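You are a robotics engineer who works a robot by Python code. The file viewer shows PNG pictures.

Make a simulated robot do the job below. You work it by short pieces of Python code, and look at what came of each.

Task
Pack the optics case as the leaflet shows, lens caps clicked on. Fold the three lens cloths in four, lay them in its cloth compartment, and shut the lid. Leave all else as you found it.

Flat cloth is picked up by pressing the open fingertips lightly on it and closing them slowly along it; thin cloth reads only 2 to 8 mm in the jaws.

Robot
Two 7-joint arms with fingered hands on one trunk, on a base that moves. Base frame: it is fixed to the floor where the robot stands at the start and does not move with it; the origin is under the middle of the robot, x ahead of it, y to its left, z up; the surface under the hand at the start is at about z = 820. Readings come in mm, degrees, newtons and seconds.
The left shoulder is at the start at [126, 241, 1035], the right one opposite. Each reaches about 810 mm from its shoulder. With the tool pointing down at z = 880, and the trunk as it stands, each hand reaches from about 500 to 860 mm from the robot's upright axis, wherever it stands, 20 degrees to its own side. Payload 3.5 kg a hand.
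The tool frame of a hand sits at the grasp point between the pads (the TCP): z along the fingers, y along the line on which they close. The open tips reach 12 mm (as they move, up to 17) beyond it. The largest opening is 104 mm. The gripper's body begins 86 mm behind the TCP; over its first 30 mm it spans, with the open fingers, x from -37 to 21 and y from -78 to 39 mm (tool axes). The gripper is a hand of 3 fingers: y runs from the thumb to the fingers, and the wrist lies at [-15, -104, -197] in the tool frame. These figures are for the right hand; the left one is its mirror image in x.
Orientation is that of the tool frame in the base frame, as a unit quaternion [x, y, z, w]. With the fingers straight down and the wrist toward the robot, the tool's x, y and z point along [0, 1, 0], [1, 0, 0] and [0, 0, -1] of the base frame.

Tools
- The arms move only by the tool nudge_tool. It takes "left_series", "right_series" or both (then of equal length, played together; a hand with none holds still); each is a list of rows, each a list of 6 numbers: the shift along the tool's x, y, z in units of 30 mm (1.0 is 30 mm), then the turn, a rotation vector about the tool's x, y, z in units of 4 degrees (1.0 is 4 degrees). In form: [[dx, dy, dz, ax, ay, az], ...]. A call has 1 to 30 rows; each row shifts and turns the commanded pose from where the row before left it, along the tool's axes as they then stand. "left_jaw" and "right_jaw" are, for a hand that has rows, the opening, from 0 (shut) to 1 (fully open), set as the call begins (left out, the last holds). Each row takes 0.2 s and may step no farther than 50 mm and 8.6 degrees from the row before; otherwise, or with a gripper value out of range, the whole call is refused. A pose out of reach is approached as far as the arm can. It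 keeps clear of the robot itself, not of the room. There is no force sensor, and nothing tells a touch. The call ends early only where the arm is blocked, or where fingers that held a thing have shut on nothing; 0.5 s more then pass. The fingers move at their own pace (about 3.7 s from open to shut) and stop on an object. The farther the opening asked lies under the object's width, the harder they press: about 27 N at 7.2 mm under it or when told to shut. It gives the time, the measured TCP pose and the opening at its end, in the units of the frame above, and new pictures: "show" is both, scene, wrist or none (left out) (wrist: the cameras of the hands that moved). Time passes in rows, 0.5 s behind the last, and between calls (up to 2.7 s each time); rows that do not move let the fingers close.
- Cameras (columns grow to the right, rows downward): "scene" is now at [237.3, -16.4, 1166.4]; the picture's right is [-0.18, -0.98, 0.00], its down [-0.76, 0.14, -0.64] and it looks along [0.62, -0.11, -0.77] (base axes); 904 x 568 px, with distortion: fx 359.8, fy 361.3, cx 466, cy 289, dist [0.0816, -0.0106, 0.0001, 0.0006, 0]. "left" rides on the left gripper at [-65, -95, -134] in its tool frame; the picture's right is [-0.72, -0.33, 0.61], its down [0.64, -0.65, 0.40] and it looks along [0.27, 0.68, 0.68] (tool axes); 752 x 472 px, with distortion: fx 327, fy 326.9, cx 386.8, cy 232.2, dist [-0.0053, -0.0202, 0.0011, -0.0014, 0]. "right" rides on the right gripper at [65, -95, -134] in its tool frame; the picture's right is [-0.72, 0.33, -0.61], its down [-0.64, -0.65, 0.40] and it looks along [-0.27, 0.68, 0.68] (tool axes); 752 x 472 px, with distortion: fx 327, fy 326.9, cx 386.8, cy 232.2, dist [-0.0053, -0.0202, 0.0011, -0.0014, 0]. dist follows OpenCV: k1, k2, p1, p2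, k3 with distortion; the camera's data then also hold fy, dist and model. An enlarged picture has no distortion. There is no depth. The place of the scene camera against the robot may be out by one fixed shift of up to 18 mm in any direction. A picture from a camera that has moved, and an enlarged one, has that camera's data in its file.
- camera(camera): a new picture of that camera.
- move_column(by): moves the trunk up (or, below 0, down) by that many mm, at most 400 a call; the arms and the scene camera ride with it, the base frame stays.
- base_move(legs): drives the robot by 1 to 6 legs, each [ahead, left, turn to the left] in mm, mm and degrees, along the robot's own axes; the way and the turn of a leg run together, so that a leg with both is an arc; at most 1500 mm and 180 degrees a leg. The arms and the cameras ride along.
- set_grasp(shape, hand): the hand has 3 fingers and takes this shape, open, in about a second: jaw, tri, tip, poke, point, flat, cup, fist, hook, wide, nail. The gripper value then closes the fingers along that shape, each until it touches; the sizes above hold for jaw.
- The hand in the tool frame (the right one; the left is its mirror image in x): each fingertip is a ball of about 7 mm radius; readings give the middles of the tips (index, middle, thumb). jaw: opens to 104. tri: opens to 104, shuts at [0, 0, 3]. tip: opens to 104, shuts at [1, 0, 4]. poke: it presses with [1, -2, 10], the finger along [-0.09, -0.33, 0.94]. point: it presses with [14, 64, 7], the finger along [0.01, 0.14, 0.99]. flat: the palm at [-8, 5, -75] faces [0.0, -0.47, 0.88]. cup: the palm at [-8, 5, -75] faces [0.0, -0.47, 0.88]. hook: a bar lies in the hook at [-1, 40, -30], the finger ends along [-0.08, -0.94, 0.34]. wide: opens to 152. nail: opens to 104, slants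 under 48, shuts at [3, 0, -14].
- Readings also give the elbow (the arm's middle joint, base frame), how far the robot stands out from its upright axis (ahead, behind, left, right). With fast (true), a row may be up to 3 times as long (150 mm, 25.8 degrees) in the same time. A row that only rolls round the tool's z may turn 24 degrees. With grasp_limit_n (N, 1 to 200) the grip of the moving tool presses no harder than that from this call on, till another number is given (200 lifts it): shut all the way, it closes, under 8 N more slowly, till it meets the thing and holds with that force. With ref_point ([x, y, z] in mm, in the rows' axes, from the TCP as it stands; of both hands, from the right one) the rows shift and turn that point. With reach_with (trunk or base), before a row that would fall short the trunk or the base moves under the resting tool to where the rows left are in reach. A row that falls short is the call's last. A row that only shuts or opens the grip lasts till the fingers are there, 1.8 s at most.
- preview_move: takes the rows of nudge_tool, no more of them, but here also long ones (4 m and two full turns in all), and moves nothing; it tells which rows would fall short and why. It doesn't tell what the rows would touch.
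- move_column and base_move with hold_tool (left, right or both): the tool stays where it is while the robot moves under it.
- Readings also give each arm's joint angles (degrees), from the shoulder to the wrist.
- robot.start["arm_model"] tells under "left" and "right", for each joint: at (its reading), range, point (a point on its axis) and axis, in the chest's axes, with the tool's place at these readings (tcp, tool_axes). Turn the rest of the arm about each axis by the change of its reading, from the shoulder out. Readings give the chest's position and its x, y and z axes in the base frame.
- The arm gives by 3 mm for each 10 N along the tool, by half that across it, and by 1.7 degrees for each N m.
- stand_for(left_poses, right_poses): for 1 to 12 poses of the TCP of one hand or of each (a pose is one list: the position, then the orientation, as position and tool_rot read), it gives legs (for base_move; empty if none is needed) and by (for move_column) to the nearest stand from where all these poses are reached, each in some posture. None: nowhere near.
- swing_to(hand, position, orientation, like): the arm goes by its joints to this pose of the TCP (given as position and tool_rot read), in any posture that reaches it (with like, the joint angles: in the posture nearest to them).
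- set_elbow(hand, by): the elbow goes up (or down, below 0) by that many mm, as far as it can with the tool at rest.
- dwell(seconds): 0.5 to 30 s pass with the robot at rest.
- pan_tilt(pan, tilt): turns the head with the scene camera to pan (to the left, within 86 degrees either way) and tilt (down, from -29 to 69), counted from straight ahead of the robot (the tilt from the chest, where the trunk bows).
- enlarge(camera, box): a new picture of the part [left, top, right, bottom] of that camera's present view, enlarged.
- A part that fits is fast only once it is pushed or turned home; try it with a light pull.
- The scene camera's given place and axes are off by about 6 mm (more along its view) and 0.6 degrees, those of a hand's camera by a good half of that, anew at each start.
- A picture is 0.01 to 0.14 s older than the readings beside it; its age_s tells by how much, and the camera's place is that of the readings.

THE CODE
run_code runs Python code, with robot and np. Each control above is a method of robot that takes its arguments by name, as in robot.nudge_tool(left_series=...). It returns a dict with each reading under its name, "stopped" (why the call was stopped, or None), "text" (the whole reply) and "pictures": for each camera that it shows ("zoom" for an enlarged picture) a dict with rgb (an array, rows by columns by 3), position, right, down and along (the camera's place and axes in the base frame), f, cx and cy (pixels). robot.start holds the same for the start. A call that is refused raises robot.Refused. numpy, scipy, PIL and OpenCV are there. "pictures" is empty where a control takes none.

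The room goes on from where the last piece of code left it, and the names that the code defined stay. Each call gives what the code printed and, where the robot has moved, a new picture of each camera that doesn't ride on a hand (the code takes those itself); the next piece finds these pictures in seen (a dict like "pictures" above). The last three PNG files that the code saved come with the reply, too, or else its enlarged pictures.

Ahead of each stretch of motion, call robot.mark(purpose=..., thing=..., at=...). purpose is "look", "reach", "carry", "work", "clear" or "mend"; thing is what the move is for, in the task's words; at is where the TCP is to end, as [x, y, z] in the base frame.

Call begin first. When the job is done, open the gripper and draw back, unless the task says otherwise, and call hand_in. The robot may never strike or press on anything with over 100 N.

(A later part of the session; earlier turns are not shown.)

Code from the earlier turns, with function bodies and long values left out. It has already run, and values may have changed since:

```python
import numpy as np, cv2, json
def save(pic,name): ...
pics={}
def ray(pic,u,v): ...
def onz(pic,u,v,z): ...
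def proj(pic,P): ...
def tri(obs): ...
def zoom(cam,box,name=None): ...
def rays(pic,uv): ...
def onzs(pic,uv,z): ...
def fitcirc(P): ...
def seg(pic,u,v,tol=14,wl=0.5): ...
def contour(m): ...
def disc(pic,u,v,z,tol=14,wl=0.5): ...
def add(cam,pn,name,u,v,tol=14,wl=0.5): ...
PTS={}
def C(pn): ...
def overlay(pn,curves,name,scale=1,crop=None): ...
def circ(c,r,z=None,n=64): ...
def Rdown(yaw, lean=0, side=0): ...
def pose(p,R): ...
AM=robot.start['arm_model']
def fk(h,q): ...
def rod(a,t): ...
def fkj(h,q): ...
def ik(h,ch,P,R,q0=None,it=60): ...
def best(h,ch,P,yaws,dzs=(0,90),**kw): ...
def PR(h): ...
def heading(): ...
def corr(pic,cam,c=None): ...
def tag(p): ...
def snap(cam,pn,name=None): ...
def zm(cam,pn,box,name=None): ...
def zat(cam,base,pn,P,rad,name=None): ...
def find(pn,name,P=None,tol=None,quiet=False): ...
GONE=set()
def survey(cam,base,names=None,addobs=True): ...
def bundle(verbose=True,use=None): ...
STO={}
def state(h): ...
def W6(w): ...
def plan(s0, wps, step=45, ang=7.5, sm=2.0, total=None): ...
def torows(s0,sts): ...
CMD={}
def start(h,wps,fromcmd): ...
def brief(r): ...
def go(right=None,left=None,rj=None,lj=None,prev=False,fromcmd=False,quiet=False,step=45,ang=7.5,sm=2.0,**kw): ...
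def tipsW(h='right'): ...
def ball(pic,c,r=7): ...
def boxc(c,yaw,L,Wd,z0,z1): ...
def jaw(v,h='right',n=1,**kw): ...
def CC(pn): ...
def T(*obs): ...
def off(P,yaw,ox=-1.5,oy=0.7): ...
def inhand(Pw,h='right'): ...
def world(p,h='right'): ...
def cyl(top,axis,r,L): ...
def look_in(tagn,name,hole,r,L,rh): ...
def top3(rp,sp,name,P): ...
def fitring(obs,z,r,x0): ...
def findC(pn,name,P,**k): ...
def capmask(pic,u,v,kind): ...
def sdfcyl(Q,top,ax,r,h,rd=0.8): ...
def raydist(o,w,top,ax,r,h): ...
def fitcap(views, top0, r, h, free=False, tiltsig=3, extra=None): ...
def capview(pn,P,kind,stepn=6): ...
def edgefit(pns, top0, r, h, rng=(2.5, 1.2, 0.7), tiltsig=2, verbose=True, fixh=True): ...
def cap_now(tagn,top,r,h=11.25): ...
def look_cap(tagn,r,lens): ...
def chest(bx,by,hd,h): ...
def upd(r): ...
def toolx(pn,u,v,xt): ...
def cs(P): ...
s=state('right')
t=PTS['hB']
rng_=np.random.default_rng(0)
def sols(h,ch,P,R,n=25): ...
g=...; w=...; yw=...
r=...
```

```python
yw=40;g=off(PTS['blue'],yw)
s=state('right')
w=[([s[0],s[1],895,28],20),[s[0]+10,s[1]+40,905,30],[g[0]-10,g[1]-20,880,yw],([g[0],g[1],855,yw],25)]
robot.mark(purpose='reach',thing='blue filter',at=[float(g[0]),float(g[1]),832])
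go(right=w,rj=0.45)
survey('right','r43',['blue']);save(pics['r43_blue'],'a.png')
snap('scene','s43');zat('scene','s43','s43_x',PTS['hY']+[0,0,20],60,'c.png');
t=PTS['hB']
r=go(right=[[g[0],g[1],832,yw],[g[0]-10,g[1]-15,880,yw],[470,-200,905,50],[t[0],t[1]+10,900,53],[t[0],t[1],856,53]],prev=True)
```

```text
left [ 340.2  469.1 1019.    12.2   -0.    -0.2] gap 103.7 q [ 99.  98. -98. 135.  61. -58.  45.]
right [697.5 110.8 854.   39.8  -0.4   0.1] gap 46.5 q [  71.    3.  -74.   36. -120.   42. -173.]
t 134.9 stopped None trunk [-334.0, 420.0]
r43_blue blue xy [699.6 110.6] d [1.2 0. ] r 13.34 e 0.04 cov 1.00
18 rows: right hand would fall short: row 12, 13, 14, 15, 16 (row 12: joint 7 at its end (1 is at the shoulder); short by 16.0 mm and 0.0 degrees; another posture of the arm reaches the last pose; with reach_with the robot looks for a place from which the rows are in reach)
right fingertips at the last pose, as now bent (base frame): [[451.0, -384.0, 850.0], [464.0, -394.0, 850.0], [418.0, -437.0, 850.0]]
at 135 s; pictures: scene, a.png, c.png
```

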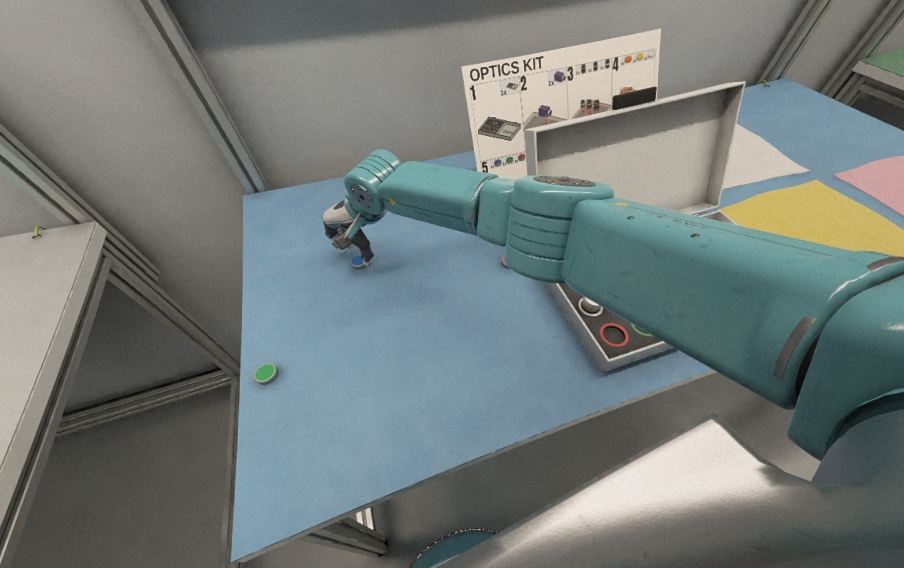

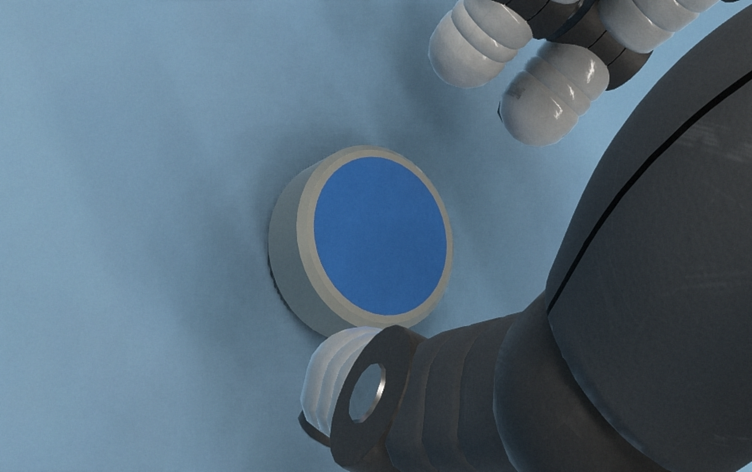

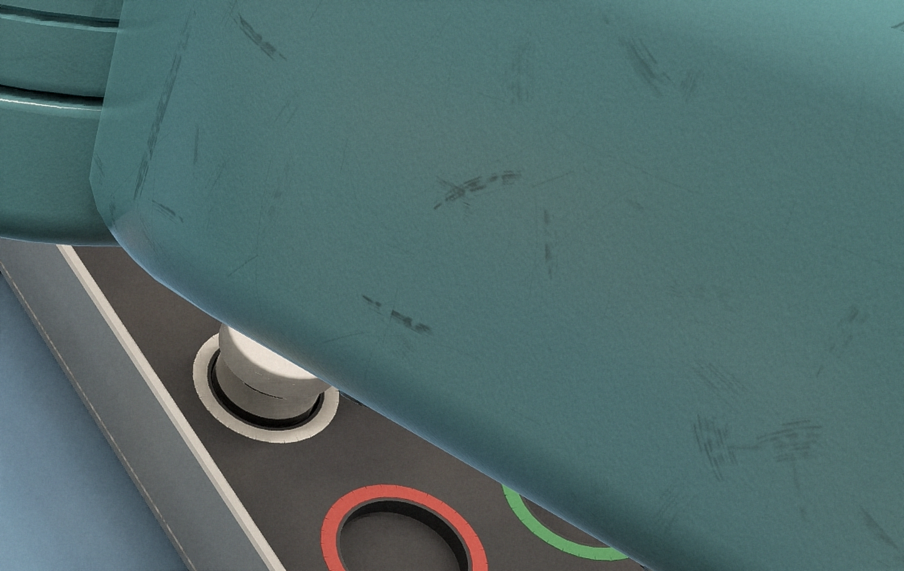

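```python
yw=32;g=off(PTS['blue']+[1.0,0,0],yw);YP=-40
t=PTS['hB']
carry=lambda g,t,z0=842:[([g[0],g[1],z0,yw],10),([g[0]-8,g[1]-12,880,yw],35),[470,-200,908,0],[t[0]-3,t[1]+35,908,YP+5],[t[0],t[1],895,YP],([t[0],t[1],866,YP],18)]
r=go(right=[[g[0],g[1],832,yw]]+carry(g,t)+[[t[0],t[1],856,YP]],prev=True)
assert 'every row' in r['text']
go(right=[[g[0],g[1],842,yw],([g[0],g[1],831.5,yw],8)],step=15)
jaw(0.16,grasp_limit_n=10)
snap('right','r44');zat('right','r44','r44_o',PTS['blue'],40,'c.png')
f=find('r44_o','blue')
def disc3(pn,name,P,rtrue):
    # position from one view, using the known radius of the coloured face
    f=find(pn,name,P,quiet=True);o=C(pn)['position'];Q=np.array([f[0][0],f[0][1],P[2]])
    return o+(Q-o)*rtrue/f[0][2]
RF=f[0][2]
IH=inhand([f[0][0],f[0][1],PTS['blue'][2]]);print('in hand',IH,RF)
GONE.add('blue')
t=PTS['hB']-Rdown(YP)@[IH[0],IH[1],0]
robot.mark(purpose='carry',thing='blue filter',at=[float(t[0]),float(t[1]),857])
go(right=carry(CMD['right'],t),fromcmd=True)
def look_f(tagn,name,hole):
    top=world(IH)
    survey('right','r'+tagn,['hR','hG','hB'],addobs=False);zat('right','r'+tagn,'r%s_x'%tagn,top-[0,0,10],42)
    snap('scene','s'+tagn);zat('scene','s'+tagn,'s%s_x'%tagn,top-[0,0,10],42)
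    find('r%s_x'%tagn,name,top);Q=disc3('r%s_x'%tagn,name,top,RF)
    cur=cyl(Q,[0,0,-1],16,12)+[circ(PTS[hole],17.4),circ(PTS[hole],22)]
    overlay('r%s_x'%tagn,cur,'a.png',1.5);overlay('s%s_x'%tagn,cur,'b.png',1)
    print('filter',Q,'hole',PTS[hole],'d',Q-PTS[hole],'in hand',inhand(Q));return Q
Q=look_f('45','blue','hB')
```

```text
21 rows: every row is in reach
right fingertips at the last pose, as now bent (base frame): [[464.0, -426.0, 849.0], [453.0, -439.0, 849.0], [413.0, -391.0, 850.0]]
left [ 340.2  469.2 1019.    12.2   -0.    -0.2] gap 103.7 q [ 99.  98. -98. 135.  61. -58.  45.]
right [698.3 111.9 832.4  32.2   0.2   0.1] gap 46.5 q [  70.    0.  -76.   33. -127.   39. -161.]
t 136.2 stopped None trunk [-334.0, 420.0]
gap 28.3 tips [[6.1, 18.6, 4.9], [-11.4, 20.4, 3.0], [-0.2, -21.1, 2.4]] [698.1 111.4 832.3  32.2   0.2   0.1] t 137.3 None
r44_o blue xy [700.1 110. ] d [ 1.7 -0.5] r 13.30 e 0.07 cov 0.81
in hand [-2.2  0.9  1.2] 13.304281503933293
left [ 340.2  469.1 1019.1   12.2   -0.    -0.2] gap 103.7 q [ 99.  98. -98. 135.  61. -58.  45.]
right [ 438.2 -408.9  863.7  -39.8    0.1    0.3] gap 26.2 q [  38.   98.  -80.  129. -163.   61.  -60.]
t 141.8 stopped None trunk [-334.0, 420.0]
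r45_hR hR xy [ 422.8 -295.8] d [-0.3  0.2] r 21.93 e 0.04 cov 1.00
r45_hG hG xy [ 429.9 -353.3] d [-0.3  0.2] r 21.90 e 0.04 cov 1.00
Traceback (most recent call last):
  File "code62", line 29, in <module>
    Q=look_f('45','blue','hB')
  File "code62", line 25, in look_f
    find('r%s_x'%tagn,name,top);Q=disc3('r%s_x'%tagn,name,top,RF)
                                  ~~~~~^^^^^^^^^^^^^^^^^^^^^^^^^^
  File "code62", line 13, in disc3
    f=find(pn,name,P,quiet=True);o=C(pn)['position'];Q=np.array([f[0][0],f[0][1],P[2]])
                                                                 ~^^^
TypeError: 'NoneType' object is not subscriptable
at 142 s; pictures: scene, c.png
```

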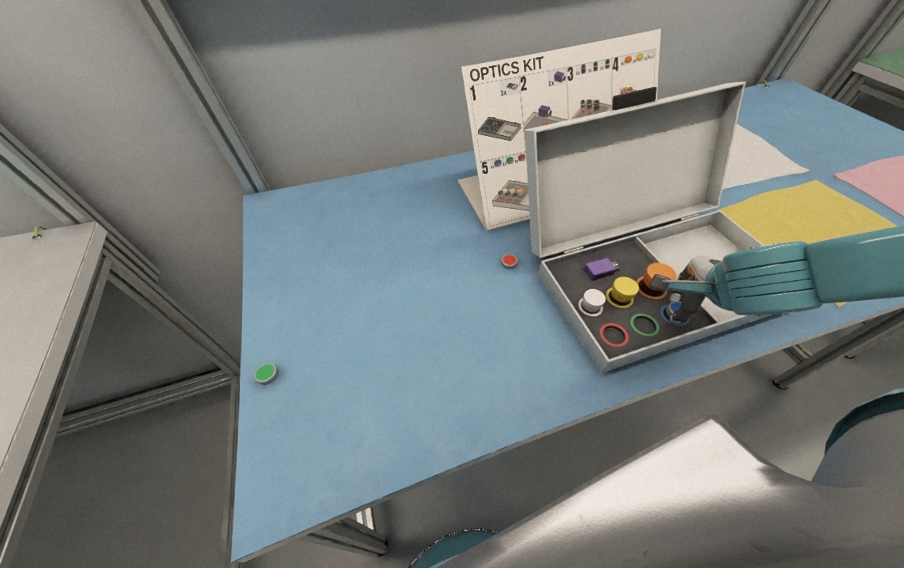

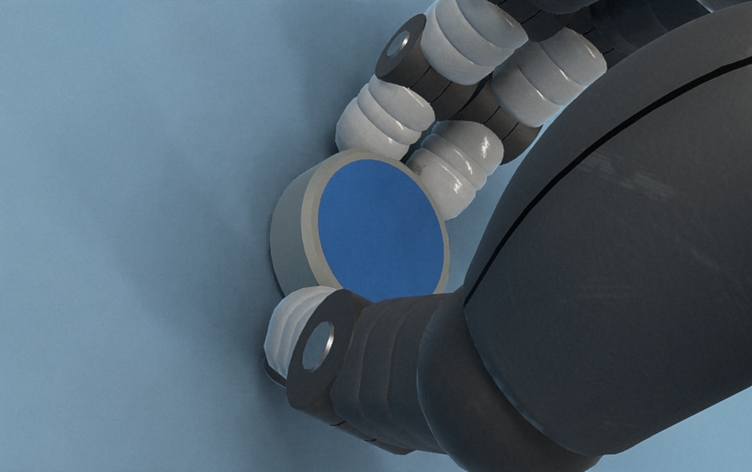

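```python
top=world(IH);print(top)
cur=cyl(top,[0,0,-1],16,12)+[circ(top,13.3),circ(PTS['hB'],17.4),circ(PTS['hB'],22)]
overlay('r45_x',cur,'a.png',2);save(pics['s45_x'],'b.png')
```

```text
[ 437.5 -411.2  862.5]
at 142 s; pictures: a.png, b.png
```

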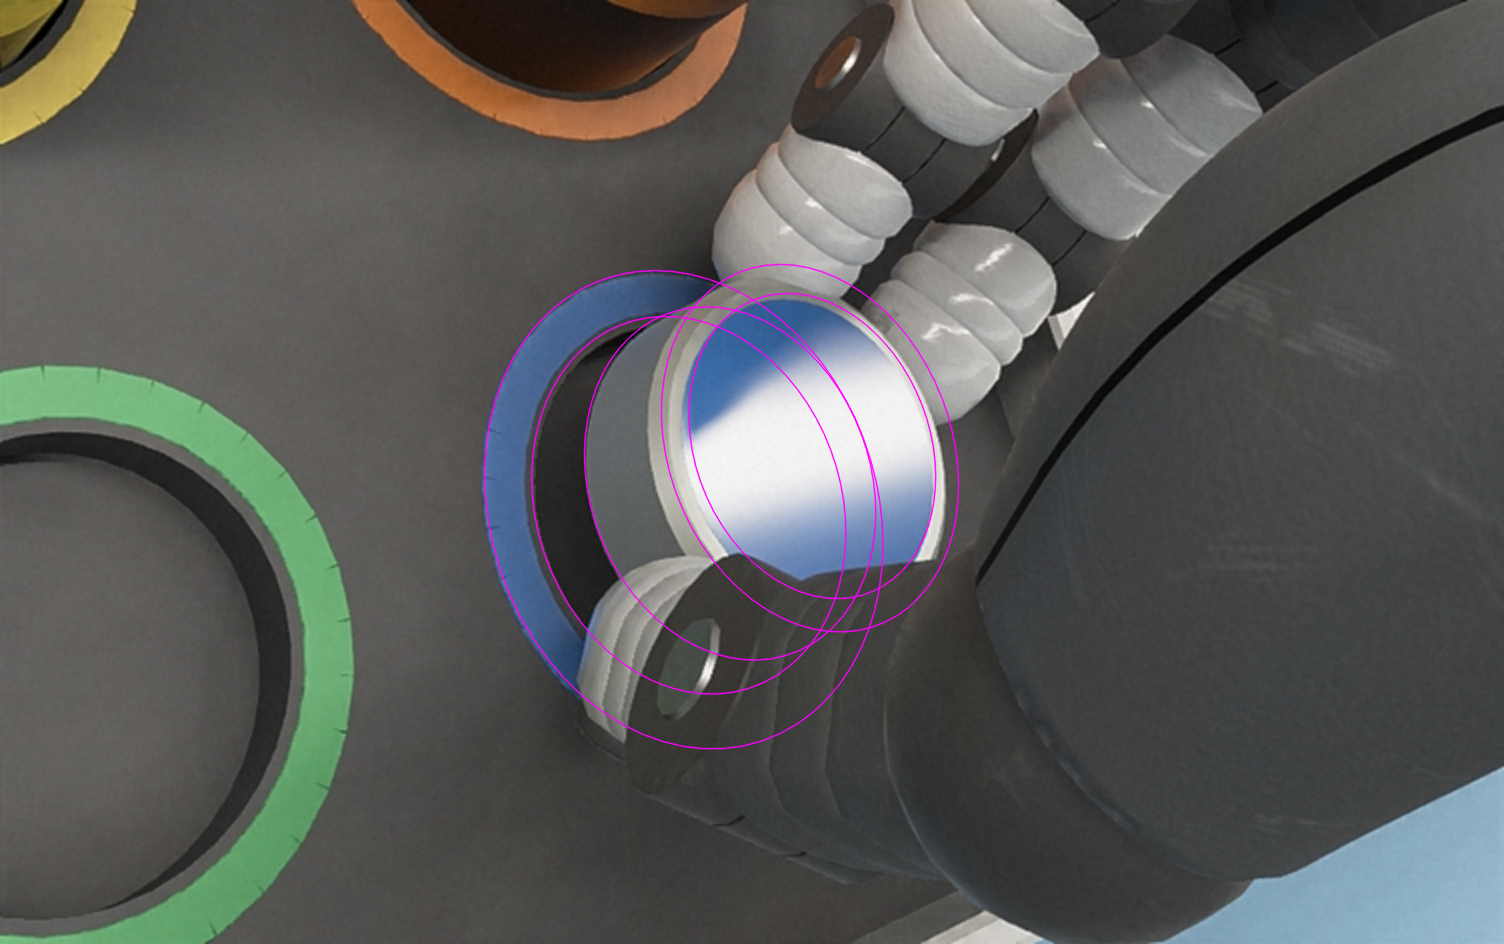

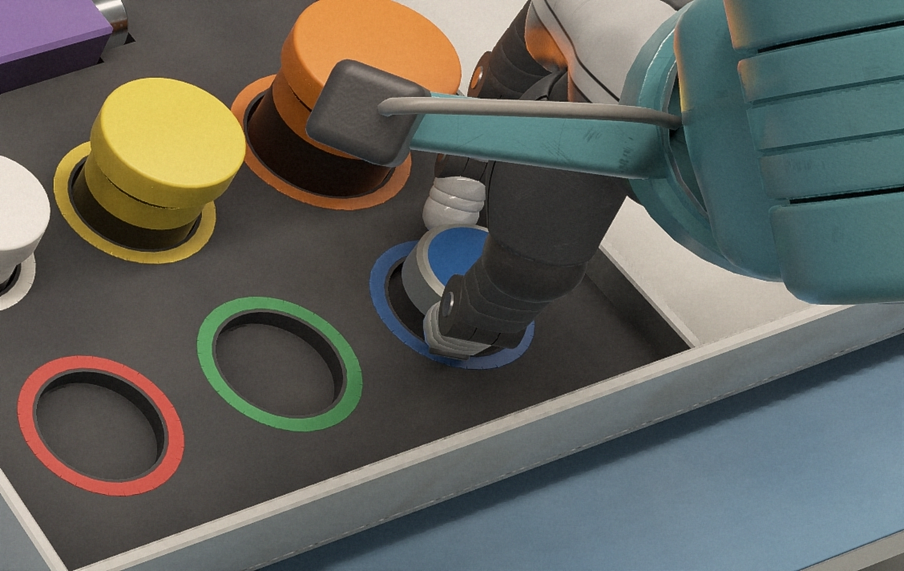

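```python
s=state('right')
go(right=[[s[0]+0.1,s[1]+0.1,856.2,YP]],step=4)
robot.mark(purpose='clear',thing='blue filter',at=[438,-409,900])
jaw(0.34)
snap('right','r46');zat('right','r46','r46_x',PTS['hB'],42,'a.png');snap('scene','s46');zat('scene','s46','s46_x',PTS['hB'],42,'b.png');
```

```text
left [ 340.   469.2 1019.    12.2   -0.    -0.2] gap 103.7 q [ 99.  98. -98. 135.  61. -58.  45.]
right [ 438.2 -408.7  857.3  -40.2   -0.3    0.1] gap 26.2 q [  38.   97.  -81.  128. -162.   61.  -60.]
t 142.8 stopped None trunk [-334.0, 420.0]
gap 36.5 tips [[6.2, 23.9, 3.7], [-12.9, 24.0, 3.7], [-1.5, -26.3, 3.2]] [ 438.2 -408.5  857.1  -40.3   -0.3    0.1] t 144.1 None
at 144 s; pictures: scene, a.png, b.png
```

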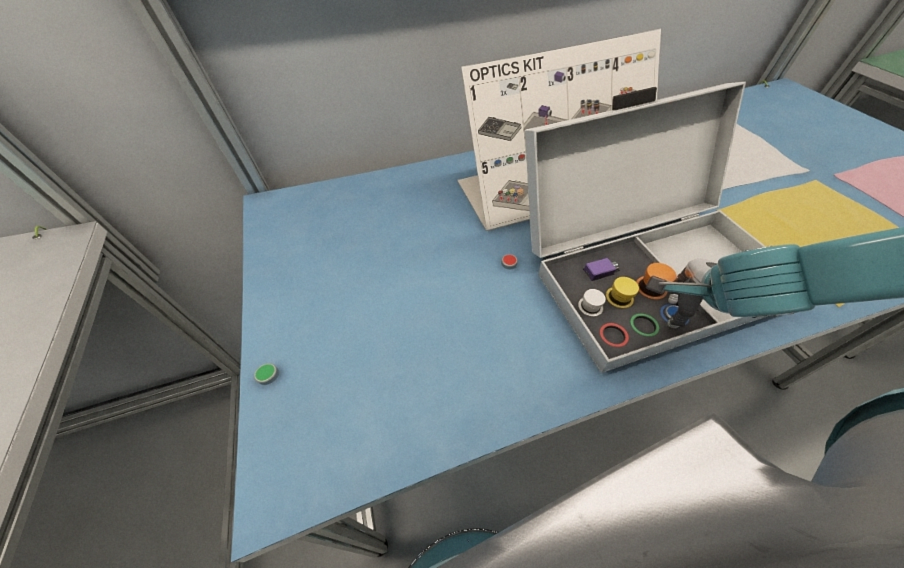

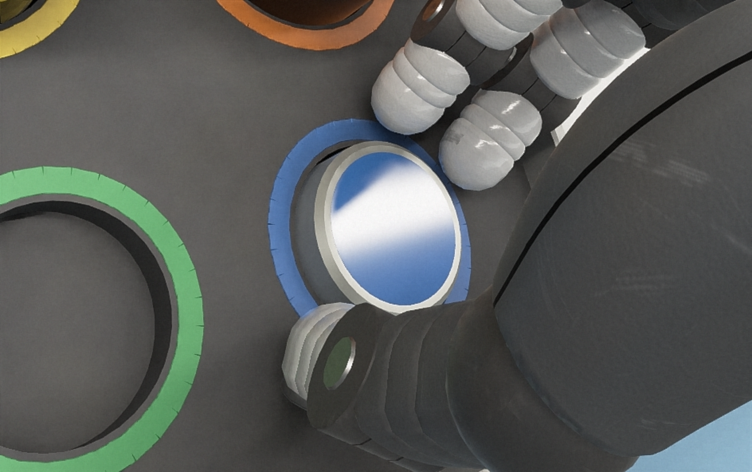

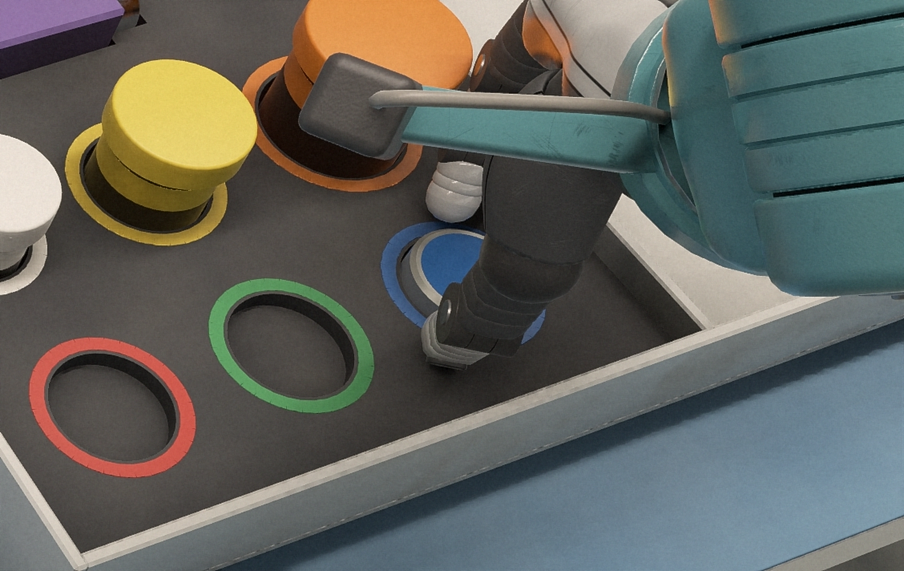

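```python
yw=42;g=off(PTS['green'],yw)
s=CMD['right']
w=[([s[0],s[1],892,YP],20),[s[0]-3,s[1]+35,908,YP+5],[450,-150,908,5],[g[0],g[1]-25,880,yw],([g[0],g[1],855,yw],25)]
t=PTS['hG']
carry=lambda g,t,z0=842:[([g[0],g[1],z0,yw],10),([g[0]-3,g[1]-15,880,yw],35),[450,-180,905,-10],[t[0]-2,t[1]+30,905,YP+3],[t[0],t[1],892,YP],([t[0],t[1],866,YP],18)]
r=go(right=w,prev=True,fromcmd=True)
assert 'every row' in r['text']
robot.mark(purpose='reach',thing='green filter',at=[float(g[0]),float(g[1]),832])
go(right=w,rj=0.45,fromcmd=True)
survey('right','r47',['green'],addobs=False);save(pics['r47_green'],'a.png')
r=go(right=[[g[0],g[1],832,yw]]+carry(g,t)+[[t[0],t[1],856,YP]],prev=True)
```

```text
21 rows: every row is in reach
right fingertips at the last pose, as now bent (base frame): [[504.0, 281.0, 852.0], [516.0, 268.0, 851.0], [472.0, 243.0, 852.0]]
left [ 340.3  469.1 1018.9   12.2   -0.    -0.2] gap 103.7 q [ 99.  98. -98. 135.  61. -58.  45.]
right [489.9 261.7 855.2  42.    0.    0.3] gap 48.1 q [  69.   -6.  -91.   68. -147.   59. -122.]
t 148.7 stopped None trunk [-334.0, 420.0]
r47_green green xy [491.5 260.7] d [0.8 0.4] r 13.32 e 0.04 cov 1.00
21 rows: right hand would fall short: row 16 (row 16: joint 4 at its end (1 is at the shoulder); short by 39.0 mm and 7.0 degrees; another posture of the arm reaches the last pose; with reach_with the robot looks for a place from which the rows are in reach)
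right fingertips at the last pose, as now bent (base frame): [[457.0, -370.0, 854.0], [445.0, -382.0, 854.0], [406.0, -334.0, 854.0]]
at 149 s; pictures: scene, a.png
```

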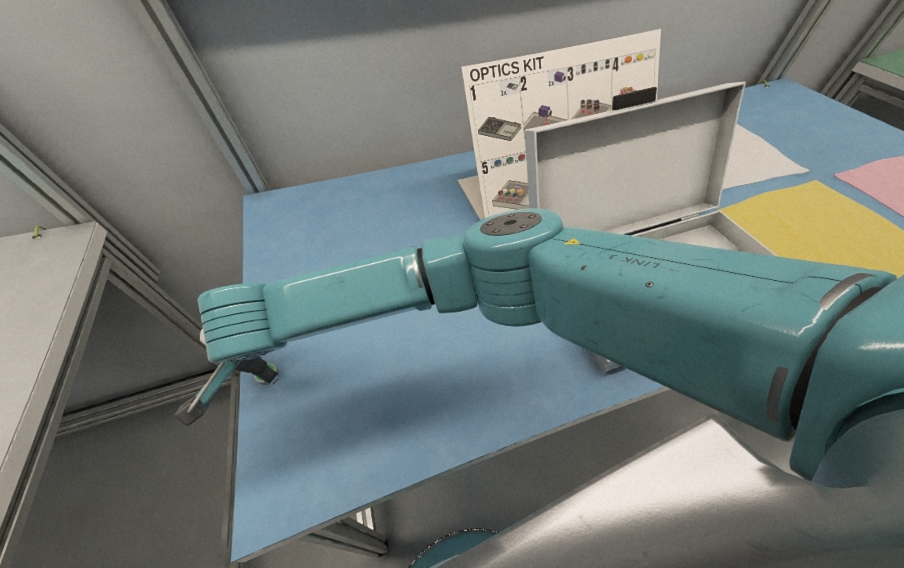

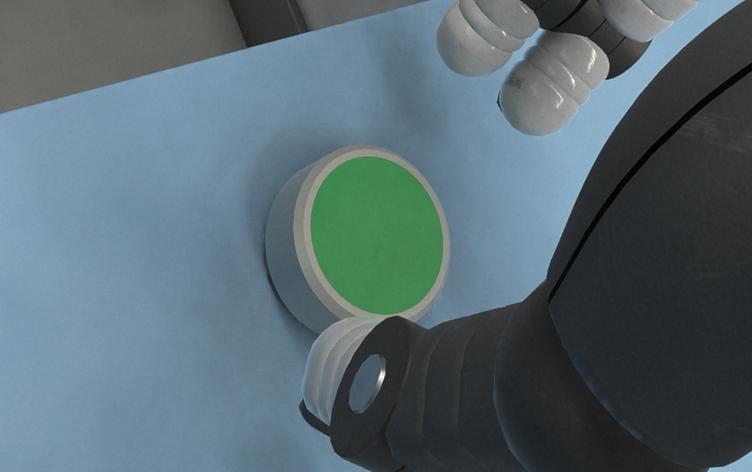

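```python
g=off(PTS['green']+[0.7,0.3,0],yw)
for YP in (-40,60):
  for xm,zz in ((490,905),(510,902)):
    carry=lambda g,t,z0=842:[([g[0],g[1],z0,yw],10),([g[0],g[1]-15,880,yw],35),[xm,-180,zz,(YP+yw)/2-(10 if YP<0 else 0)],[t[0]+12,t[1]+25,zz,YP],[t[0],t[1],888,YP],([t[0],t[1],866,YP],18)]
    print(YP,xm);r=go(right=[[g[0],g[1],832,yw]]+carry(g,t)+[[t[0],t[1],856,YP]],prev=True)
```

```text
-40 490
21 rows: every row is in reach
right fingertips at the last pose, as now bent (base frame): [[457.0, -370.0, 854.0], [445.0, -382.0, 854.0], [405.0, -334.0, 855.0]]
-40 510
21 rows: every row is in reach
right fingertips at the last pose, as now bent (base frame): [[457.0, -370.0, 854.0], [445.0, -382.0, 854.0], [406.0, -334.0, 854.0]]
60 490
20 rows: right hand would fall short: row 14, 15, 16, 17, 18 (row 14: joint 7 at its end (1 is at the shoulder); short by 8.0 mm and 0.0 degrees; another posture of the arm reaches the last pose; with reach_with the robot looks for a place from which the rows are in reach)
right fingertips at the last pose, as now bent (base frame): [[439.0, -324.0, 854.0], [454.0, -334.0, 854.0], [414.0, -381.0, 855.0]]
60 510
20 rows: right hand would fall short: row 15, 16, 17, 18 (row 15: joint 3, 7 at its end (1 is at the shoulder); short by 47.0 mm and 3.0 degrees; another posture of the arm reaches the last pose; with reach_with the robot looks for a place from which the rows are in reach)
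right fingertips at the last pose, as now bent (base frame): [[440.0, -324.0, 853.0], [454.0, -334.0, 853.0], [414.0, -381.0, 855.0]]
at 149 s; pictures: scene
```

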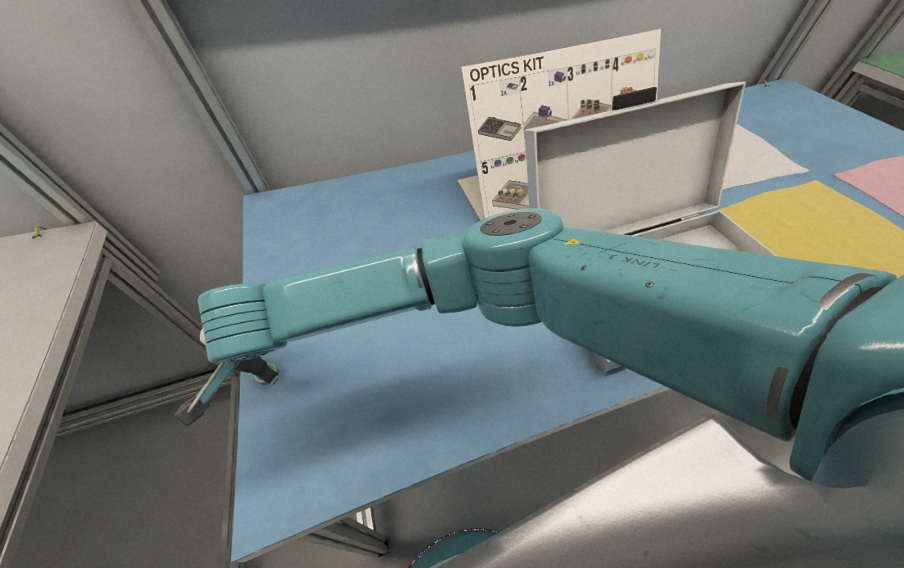

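```python
YP=-40;xm,zz=505,904
go(right=[[g[0],g[1],842,yw],([g[0],g[1],831.5,yw],8)],step=15)
jaw(0.16,grasp_limit_n=10)
snap('right','r48');zat('right','r48','r48_o',PTS['green'],40,'c.png')
f=find('r48_o','green');RF=f[0][2]
IH=inhand([f[0][0],f[0][1],PTS['green'][2]]);print('in hand',IH,RF)
GONE.add('green')
t=PTS['hG']-Rdown(YP)@[IH[0],IH[1],0]
robot.mark(purpose='carry',thing='green filter',at=[float(t[0]),float(t[1]),857])
go(right=carry(CMD['right'],t),fromcmd=True)
def look_f(tagn,name,hole):
    top=world(IH)
    survey('right','r'+tagn,['hR','hG','hB'],addobs=False);zat('right','r'+tagn,'r%s_x'%tagn,top-[0,0,10],42)
    snap('scene','s'+tagn);zat('scene','s'+tagn,'s%s_x'%tagn,top-[0,0,10],42,'b.png')
    Q=disc3('r%s_x'%tagn,name,top,RF) if find('r%s_x'%tagn,name,top) else top
    cur=cyl(Q,[0,0,-1],16,12)[1:]+[circ(Q,13.3),circ(PTS[hole],17.4),circ(PTS[hole],22)]
    overlay('r%s_x'%tagn,cur,'a.png',2)
    print('filter',Q,'pred',top,'hole',PTS[hole],'d',Q-PTS[hole],'in hand',inhand(Q));return Q
Q=look_f('49','green','hG')
```

```text
left [ 340.1  469.  1019.1   12.2   -0.    -0.2] gap 103.7 q [ 99.  98. -98. 135.  61. -58.  45.]
right [490.5 260.3 832.2  41.8   0.2  -0.2] gap 48.1 q [  67.   -7.  -93.   65. -149.   56. -122.]
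t 150.1 stopped None trunk [-334.0, 420.0]
gap 26.0 tips [[6.1, 18.1, 4.3], [-11.1, 16.9, 4.6], [-0.1, -23.2, 3.6]] [490.7 260.8 832.5  41.8   0.   -0.1] t 151.4 None
r48_o green xy [490.9 259.4] d [ 0.2 -1. ] r 13.22 e 0.07 cov 0.84
in hand [-1.2 -0.8  1.4] 13.216004608824447
left [ 340.2  469.1 1019.    12.2   -0.    -0.2] gap 103.7 q [ 99.  98. -98. 135.  61. -59.  45.]
right [ 429.7 -353.9  867.5  -40.2    0.1   -0.4] gap 25.5 q [  48.   91.  -87.  136. -162.   76.  -59.]
t 155.7 stopped None trunk [-334.0, 420.0]
r49_hR hR xy [ 422.8 -296.1] d [-0.3 -0.1] r 21.88 e 0.04 cov 1.00
filter [ 428.3 -354.3  866.1] pred [ 428.3 -354.3  866.1] hole [ 430.1 -353.5  844.2] d [-1.8 -0.8 21.8] in hand [-1.2 -0.8  1.4]
at 156 s; pictures: scene, c.png, b.png, a.png
```

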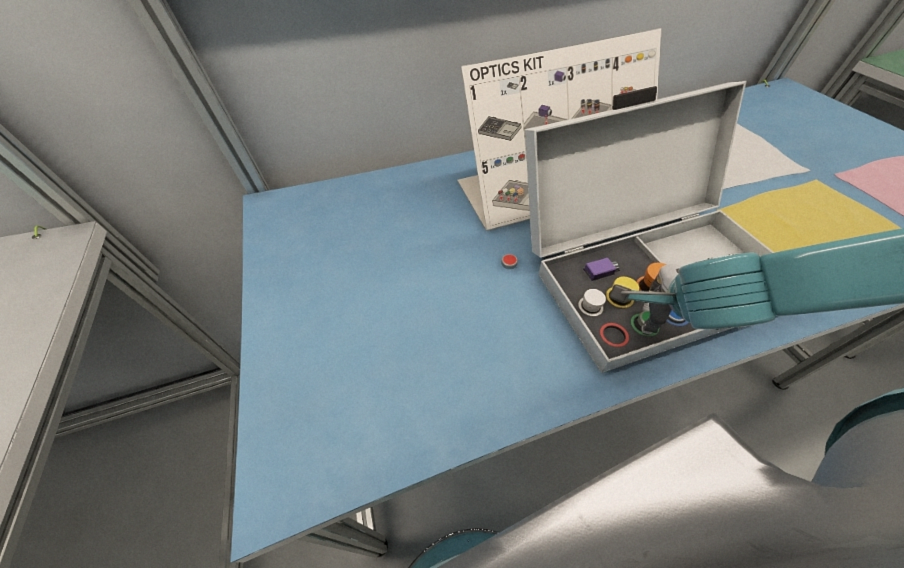

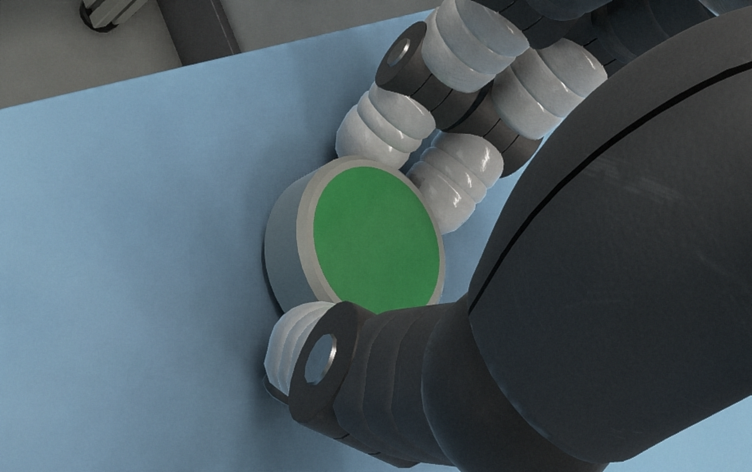

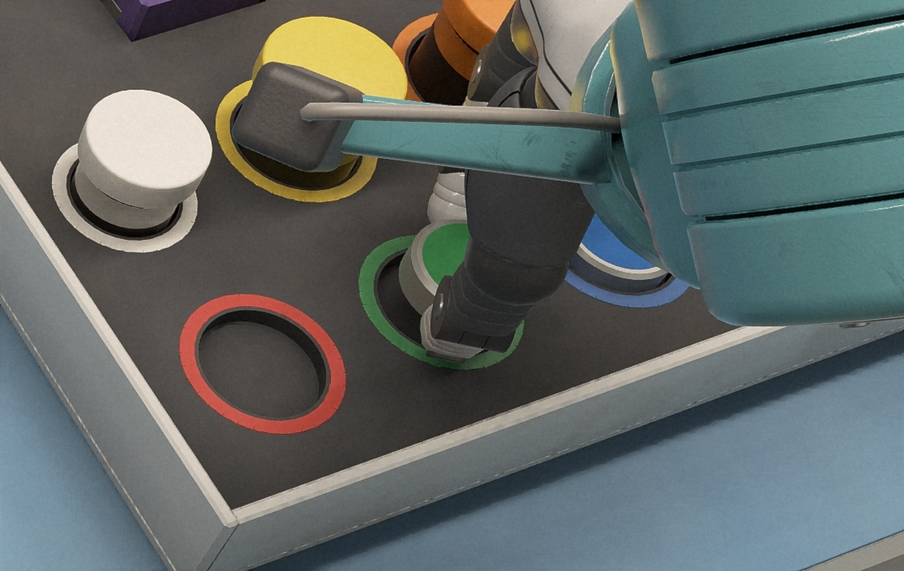

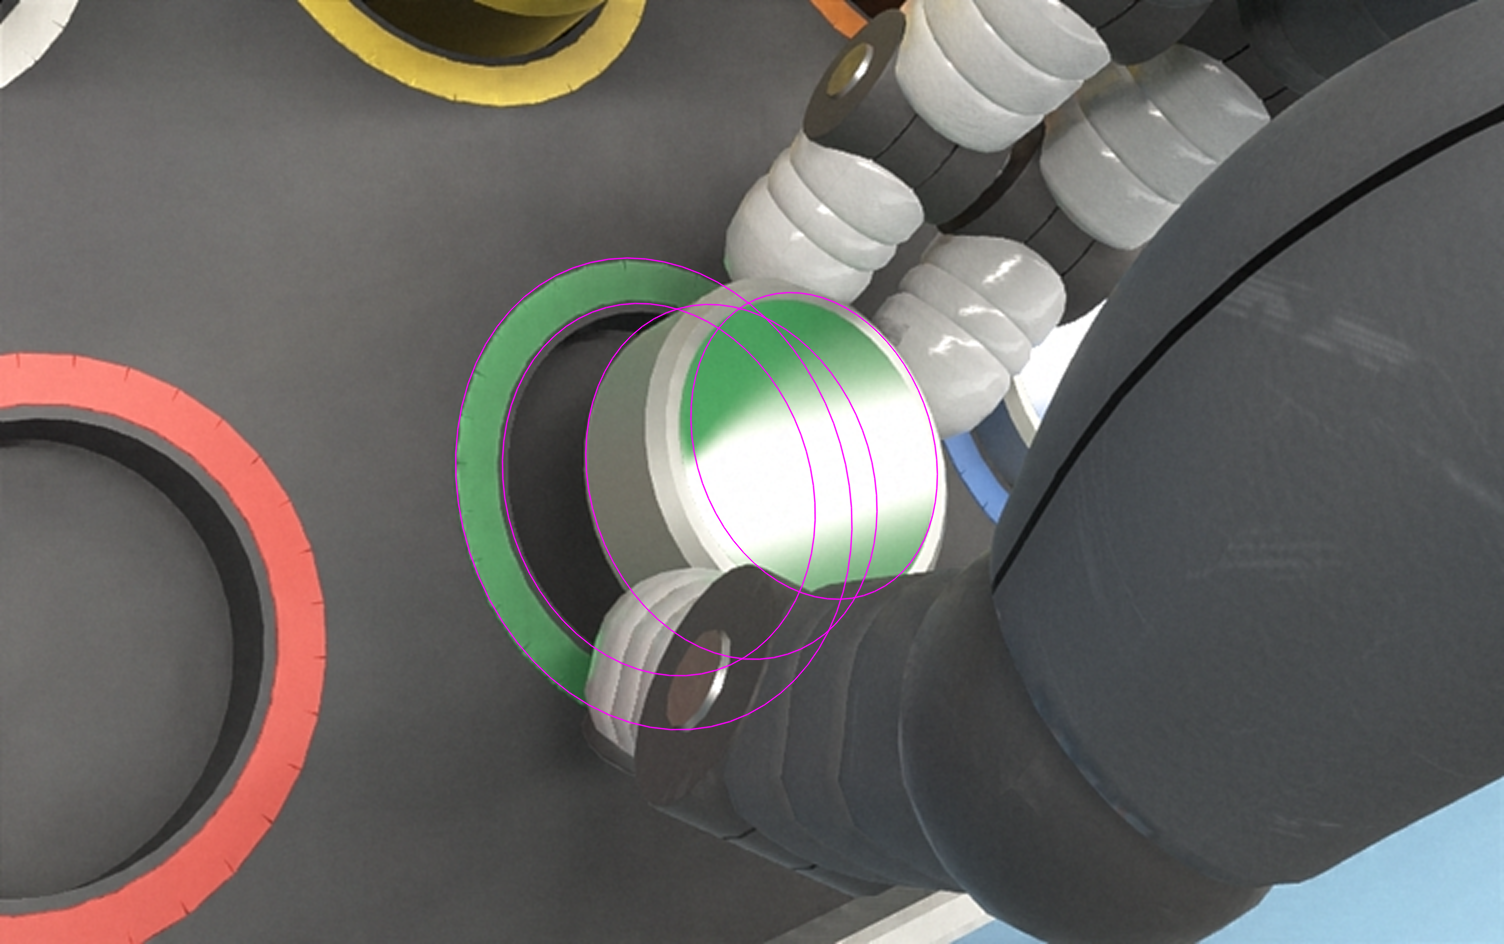

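```python
s=state('right')
go(right=[[s[0]+1.4,s[1]+0.6,863,YP],[s[0]+1.4,s[1]+0.6,856.2,YP]],step=4)
d=world(IH)-PTS['hG'];print(d)
assert np.hypot(d[0]+0.3,d[1])<1.2
robot.mark(purpose='clear',thing='green filter',at=[431,-353,900])
jaw(0.34)
snap('right','r50');zat('right','r50','r50_x',PTS['hG'],42,'a.png');snap('scene','s50');zat('scene','s50','s50_x',PTS['hG'],42,'b.png');
```

```text
left [ 340.1  469.1 1019.1   12.2   -0.    -0.2] gap 103.7 q [ 99.  98. -98. 135.  61. -58.  45.]
right [ 431.9 -353.1  857.4  -40.2    0.4    0.2] gap 27.2 q [  47.   89.  -88.  134. -164.   75.  -57.]
t 157.1 stopped None trunk [-334.0, 420.0]
[ 0.4 -0.  11.7]
gap 34.8 tips [[6.9, 20.6, 4.2], [-9.7, 21.5, 2.9], [-0.3, -26.1, 1.8]] [ 432.1 -352.8  857.2  -40.2    0.2    0.2] t 158.3 None
at 158 s; pictures: scene, a.png, b.png
```

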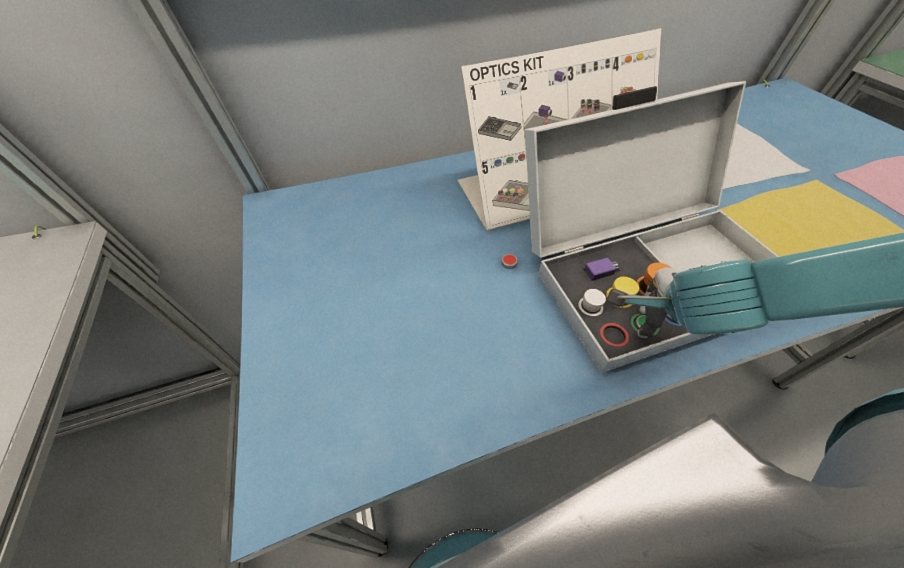

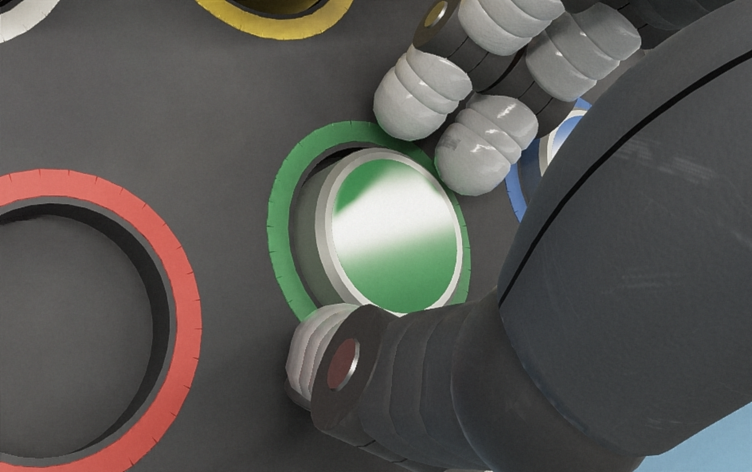

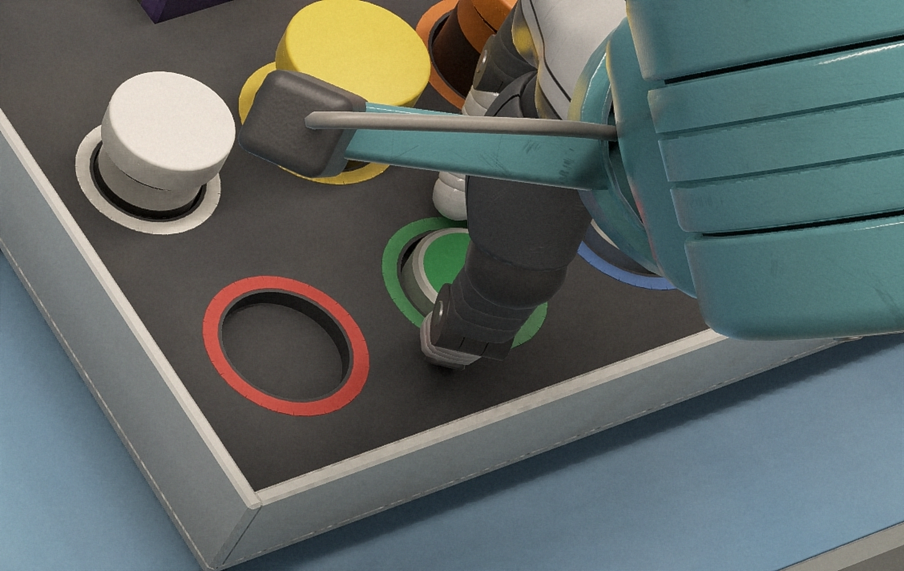

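```python
yw=8;g=off(PTS['red'],yw)
s=CMD['right']
w=[([s[0]+1,s[1],888,YP],20),[s[0]+14,s[1]+25,904,YP+3],[520,-190,900,-5],[g[0]-8,g[1]+10,878,yw],([g[0],g[1],855,yw],20)]
r=go(right=w,prev=True,fromcmd=True)
assert 'every row' in r['text']
robot.mark(purpose='reach',thing='red filter',at=[float(g[0]),float(g[1]),832])
go(right=w,rj=0.45,fromcmd=True)
survey('right','r51',['red'],addobs=False);save(pics['r51'],'a.png')
snap('scene','s51');zat('scene','s51','s51_x',[620,-200,900],110,'b.png');
t=PTS['hR']
for YP in (47,-40,-32):
    carry=lambda g,t,z0=842:[([g[0],g[1],z0,yw],10),([g[0]-15,g[1]+5,875,yw],30),[540,-190,900,yw+(YP-yw)*.25],[t[0]+10,t[1]+10,898,YP],[t[0],t[1],885,YP],([t[0],t[1],866,YP],18)]
    r=go(right=[[g[0],g[1],832,yw]]+carry(g,t)+[[t[0],t[1],856,YP]],prev=True)
```

```text
13 rows: every row is in reach
right fingertips at the last pose, as now bent (base frame): [[652.0, -173.0, 853.0], [654.0, -189.0, 854.0], [605.0, -187.0, 855.0]]
left [ 340.2  469.1 1019.    12.2   -0.    -0.2] gap 103.7 q [ 99.  98. -98. 135.  61. -58.  45.]
right [ 631.2 -181.6  857.1    8.     0.4    0.2] gap 47.7 q [  64.   58.  -82.   98. -144.   51. -117.]
t 161.2 stopped None trunk [-334.0, 420.0]
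r51_red red xy [ 632.6 -183.8] d [ 0.5 -0.5] r 13.20 e 0.05 cov 1.00
13 rows: every row is in reach
right fingertips at the last pose, as now bent (base frame): [[440.0, -269.0, 852.0], [452.0, -282.0, 853.0], [402.0, -319.0, 854.0]]
14 rows: every row is in reach
right fingertips at the last pose, as now bent (base frame): [[451.0, -311.0, 852.0], [439.0, -324.0, 853.0], [399.0, -275.0, 854.0]]
13 rows: right hand would fall short: row 13 (row 13: joint 3, 5 at its end (1 is at the shoulder); short by 8.0 mm and 1.0 degrees; another posture of the arm reaches the last pose; with reach_with the robot looks for a place from which the rows are in reach)
right fingertips at the last pose, as now bent (base frame): [[453.0, -307.0, 852.0], [443.0, -321.0, 853.0], [397.0, -279.0, 854.0]]
at 161 s; pictures: scene, a.png, b.png
```

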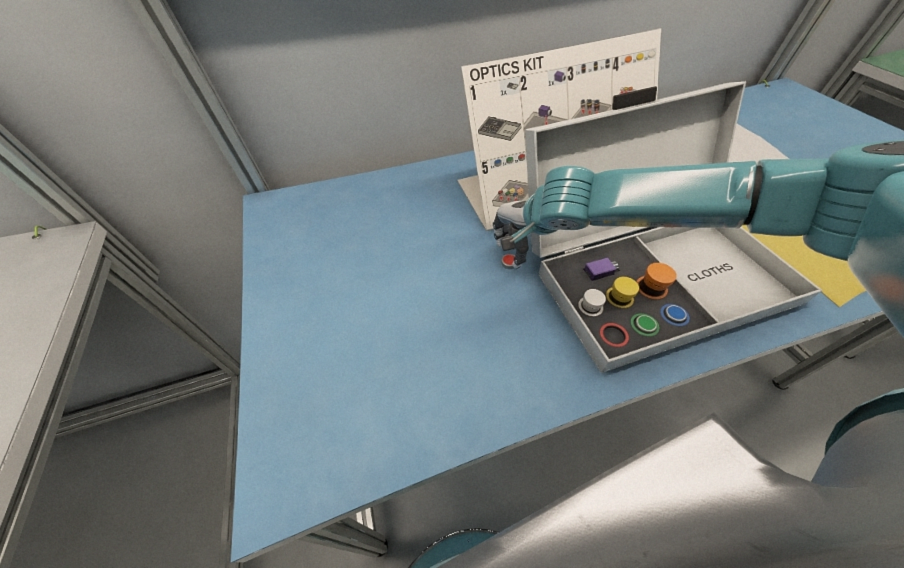

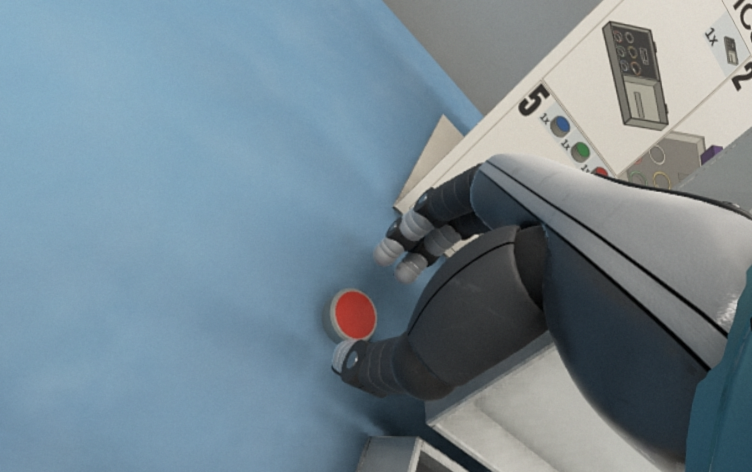

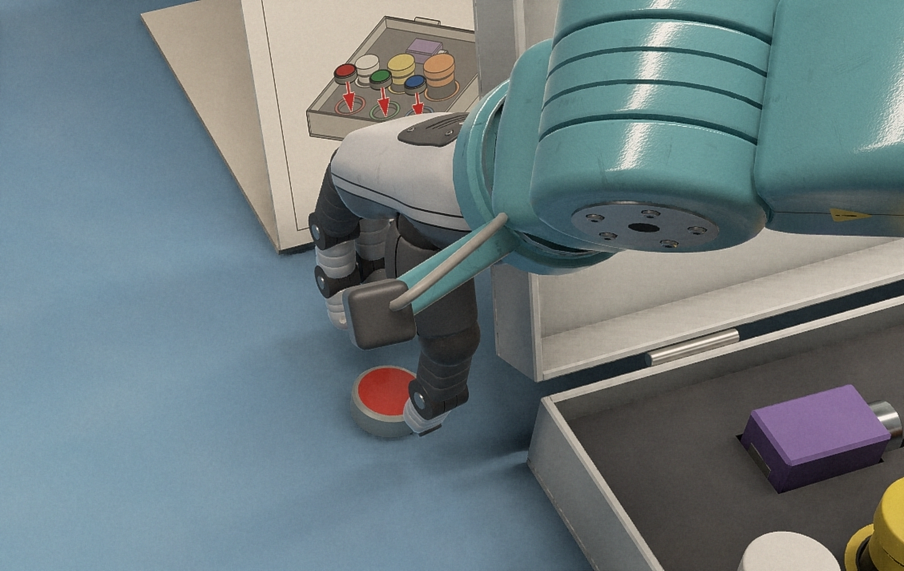

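```python
g=off(PTS['red']+[0.4,-0.3,0],yw)
for YP in (55,-43):
    carry=lambda g,t,z0=842:[([g[0],g[1],z0,yw],10),([g[0]-15,g[1]+5,875,yw],30),[540,-190,900,yw+(YP-yw)*.25],[t[0]+10,t[1]+10,898,YP],[t[0],t[1],885,YP],([t[0],t[1],866,YP],18)]
    r=go(right=[[g[0],g[1],832,yw]]+carry(g,t)+[[t[0],t[1],854,YP]],prev=True)
    if 'every row' in r['text']: break
print(YP)
go(right=[[g[0],g[1],842,yw],([g[0],g[1],831.5,yw],8)],step=15)
jaw(0.16,grasp_limit_n=10)
snap('right','r52');zat('right','r52','r52_o',PTS['red'],40,'c.png')
f=find('r52_o','red');RF=f[0][2]
IH=inhand([f[0][0],f[0][1],PTS['red'][2]]);print('in hand',IH,RF)
GONE.add('red')
t=PTS['hR']-Rdown(YP)@[IH[0],IH[1],0]
robot.mark(purpose='carry',thing='red filter',at=[float(t[0]),float(t[1]),857])
go(right=carry(CMD['right'],t),fromcmd=True)
Q=look_f('53','red','hR')
```

```text
14 rows: every row is in reach
right fingertips at the last pose, as now bent (base frame): [[437.0, -267.0, 850.0], [450.0, -278.0, 851.0], [405.0, -322.0, 852.0]]
55
left [ 340.1  469.2 1019.1   12.2   -0.    -0.2] gap 103.7 q [ 99.  98. -98. 135.  61. -58.  45.]
right [ 632.3 -182.2  832.5    7.9   -0.2    0. ] gap 47.7 q [  62.   56.  -83.   94. -146.   48. -116.]
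t 162.5 stopped None trunk [-334.0, 420.0]
gap 27.0 tips [[6.1, 18.9, 4.1], [-10.9, 18.5, 4.7], [-0.5, -20.3, 3.8]] [ 632.2 -182.1  832.5    7.9   -0.2    0. ] t 164.0 None
r52_o red xy [ 633.1 -183.7] d [ 1.  -0.4] r 13.19 e 0.07 cov 0.78
in hand [-1.7  0.6  1.4] 13.190975084884895
left [ 340.4  469.2 1018.9   12.2   -0.    -0.2] gap 103.7 q [ 99.  98. -98. 135.  61. -58.  45.]
right [ 422.  -295.3  866.6   54.8   -0.1   -0. ] gap 25.8 q [ -18.  109.  -32.  121. -134.   -5. -157.]
t 168.3 stopped None trunk [-334.0, 420.0]
r53_hG hG xy [ 430.4 -353.2] d [0.3 0.3] r 21.85 e 0.06 cov 0.84
r53_x red xy [ 424.5 -296.4] d [ 0.7 -0.7] r 13.10 e 0.06 cov 0.78
filter [ 425.2 -296.2  864.3] pred [ 423.8 -295.8  865.2] hole [ 423.1 -296.   844.2] d [ 2.1 -0.2 20. ] in hand [-3.1  1.1  2.3]
at 168 s; pictures: scene, c.png, b.png, a.png
```

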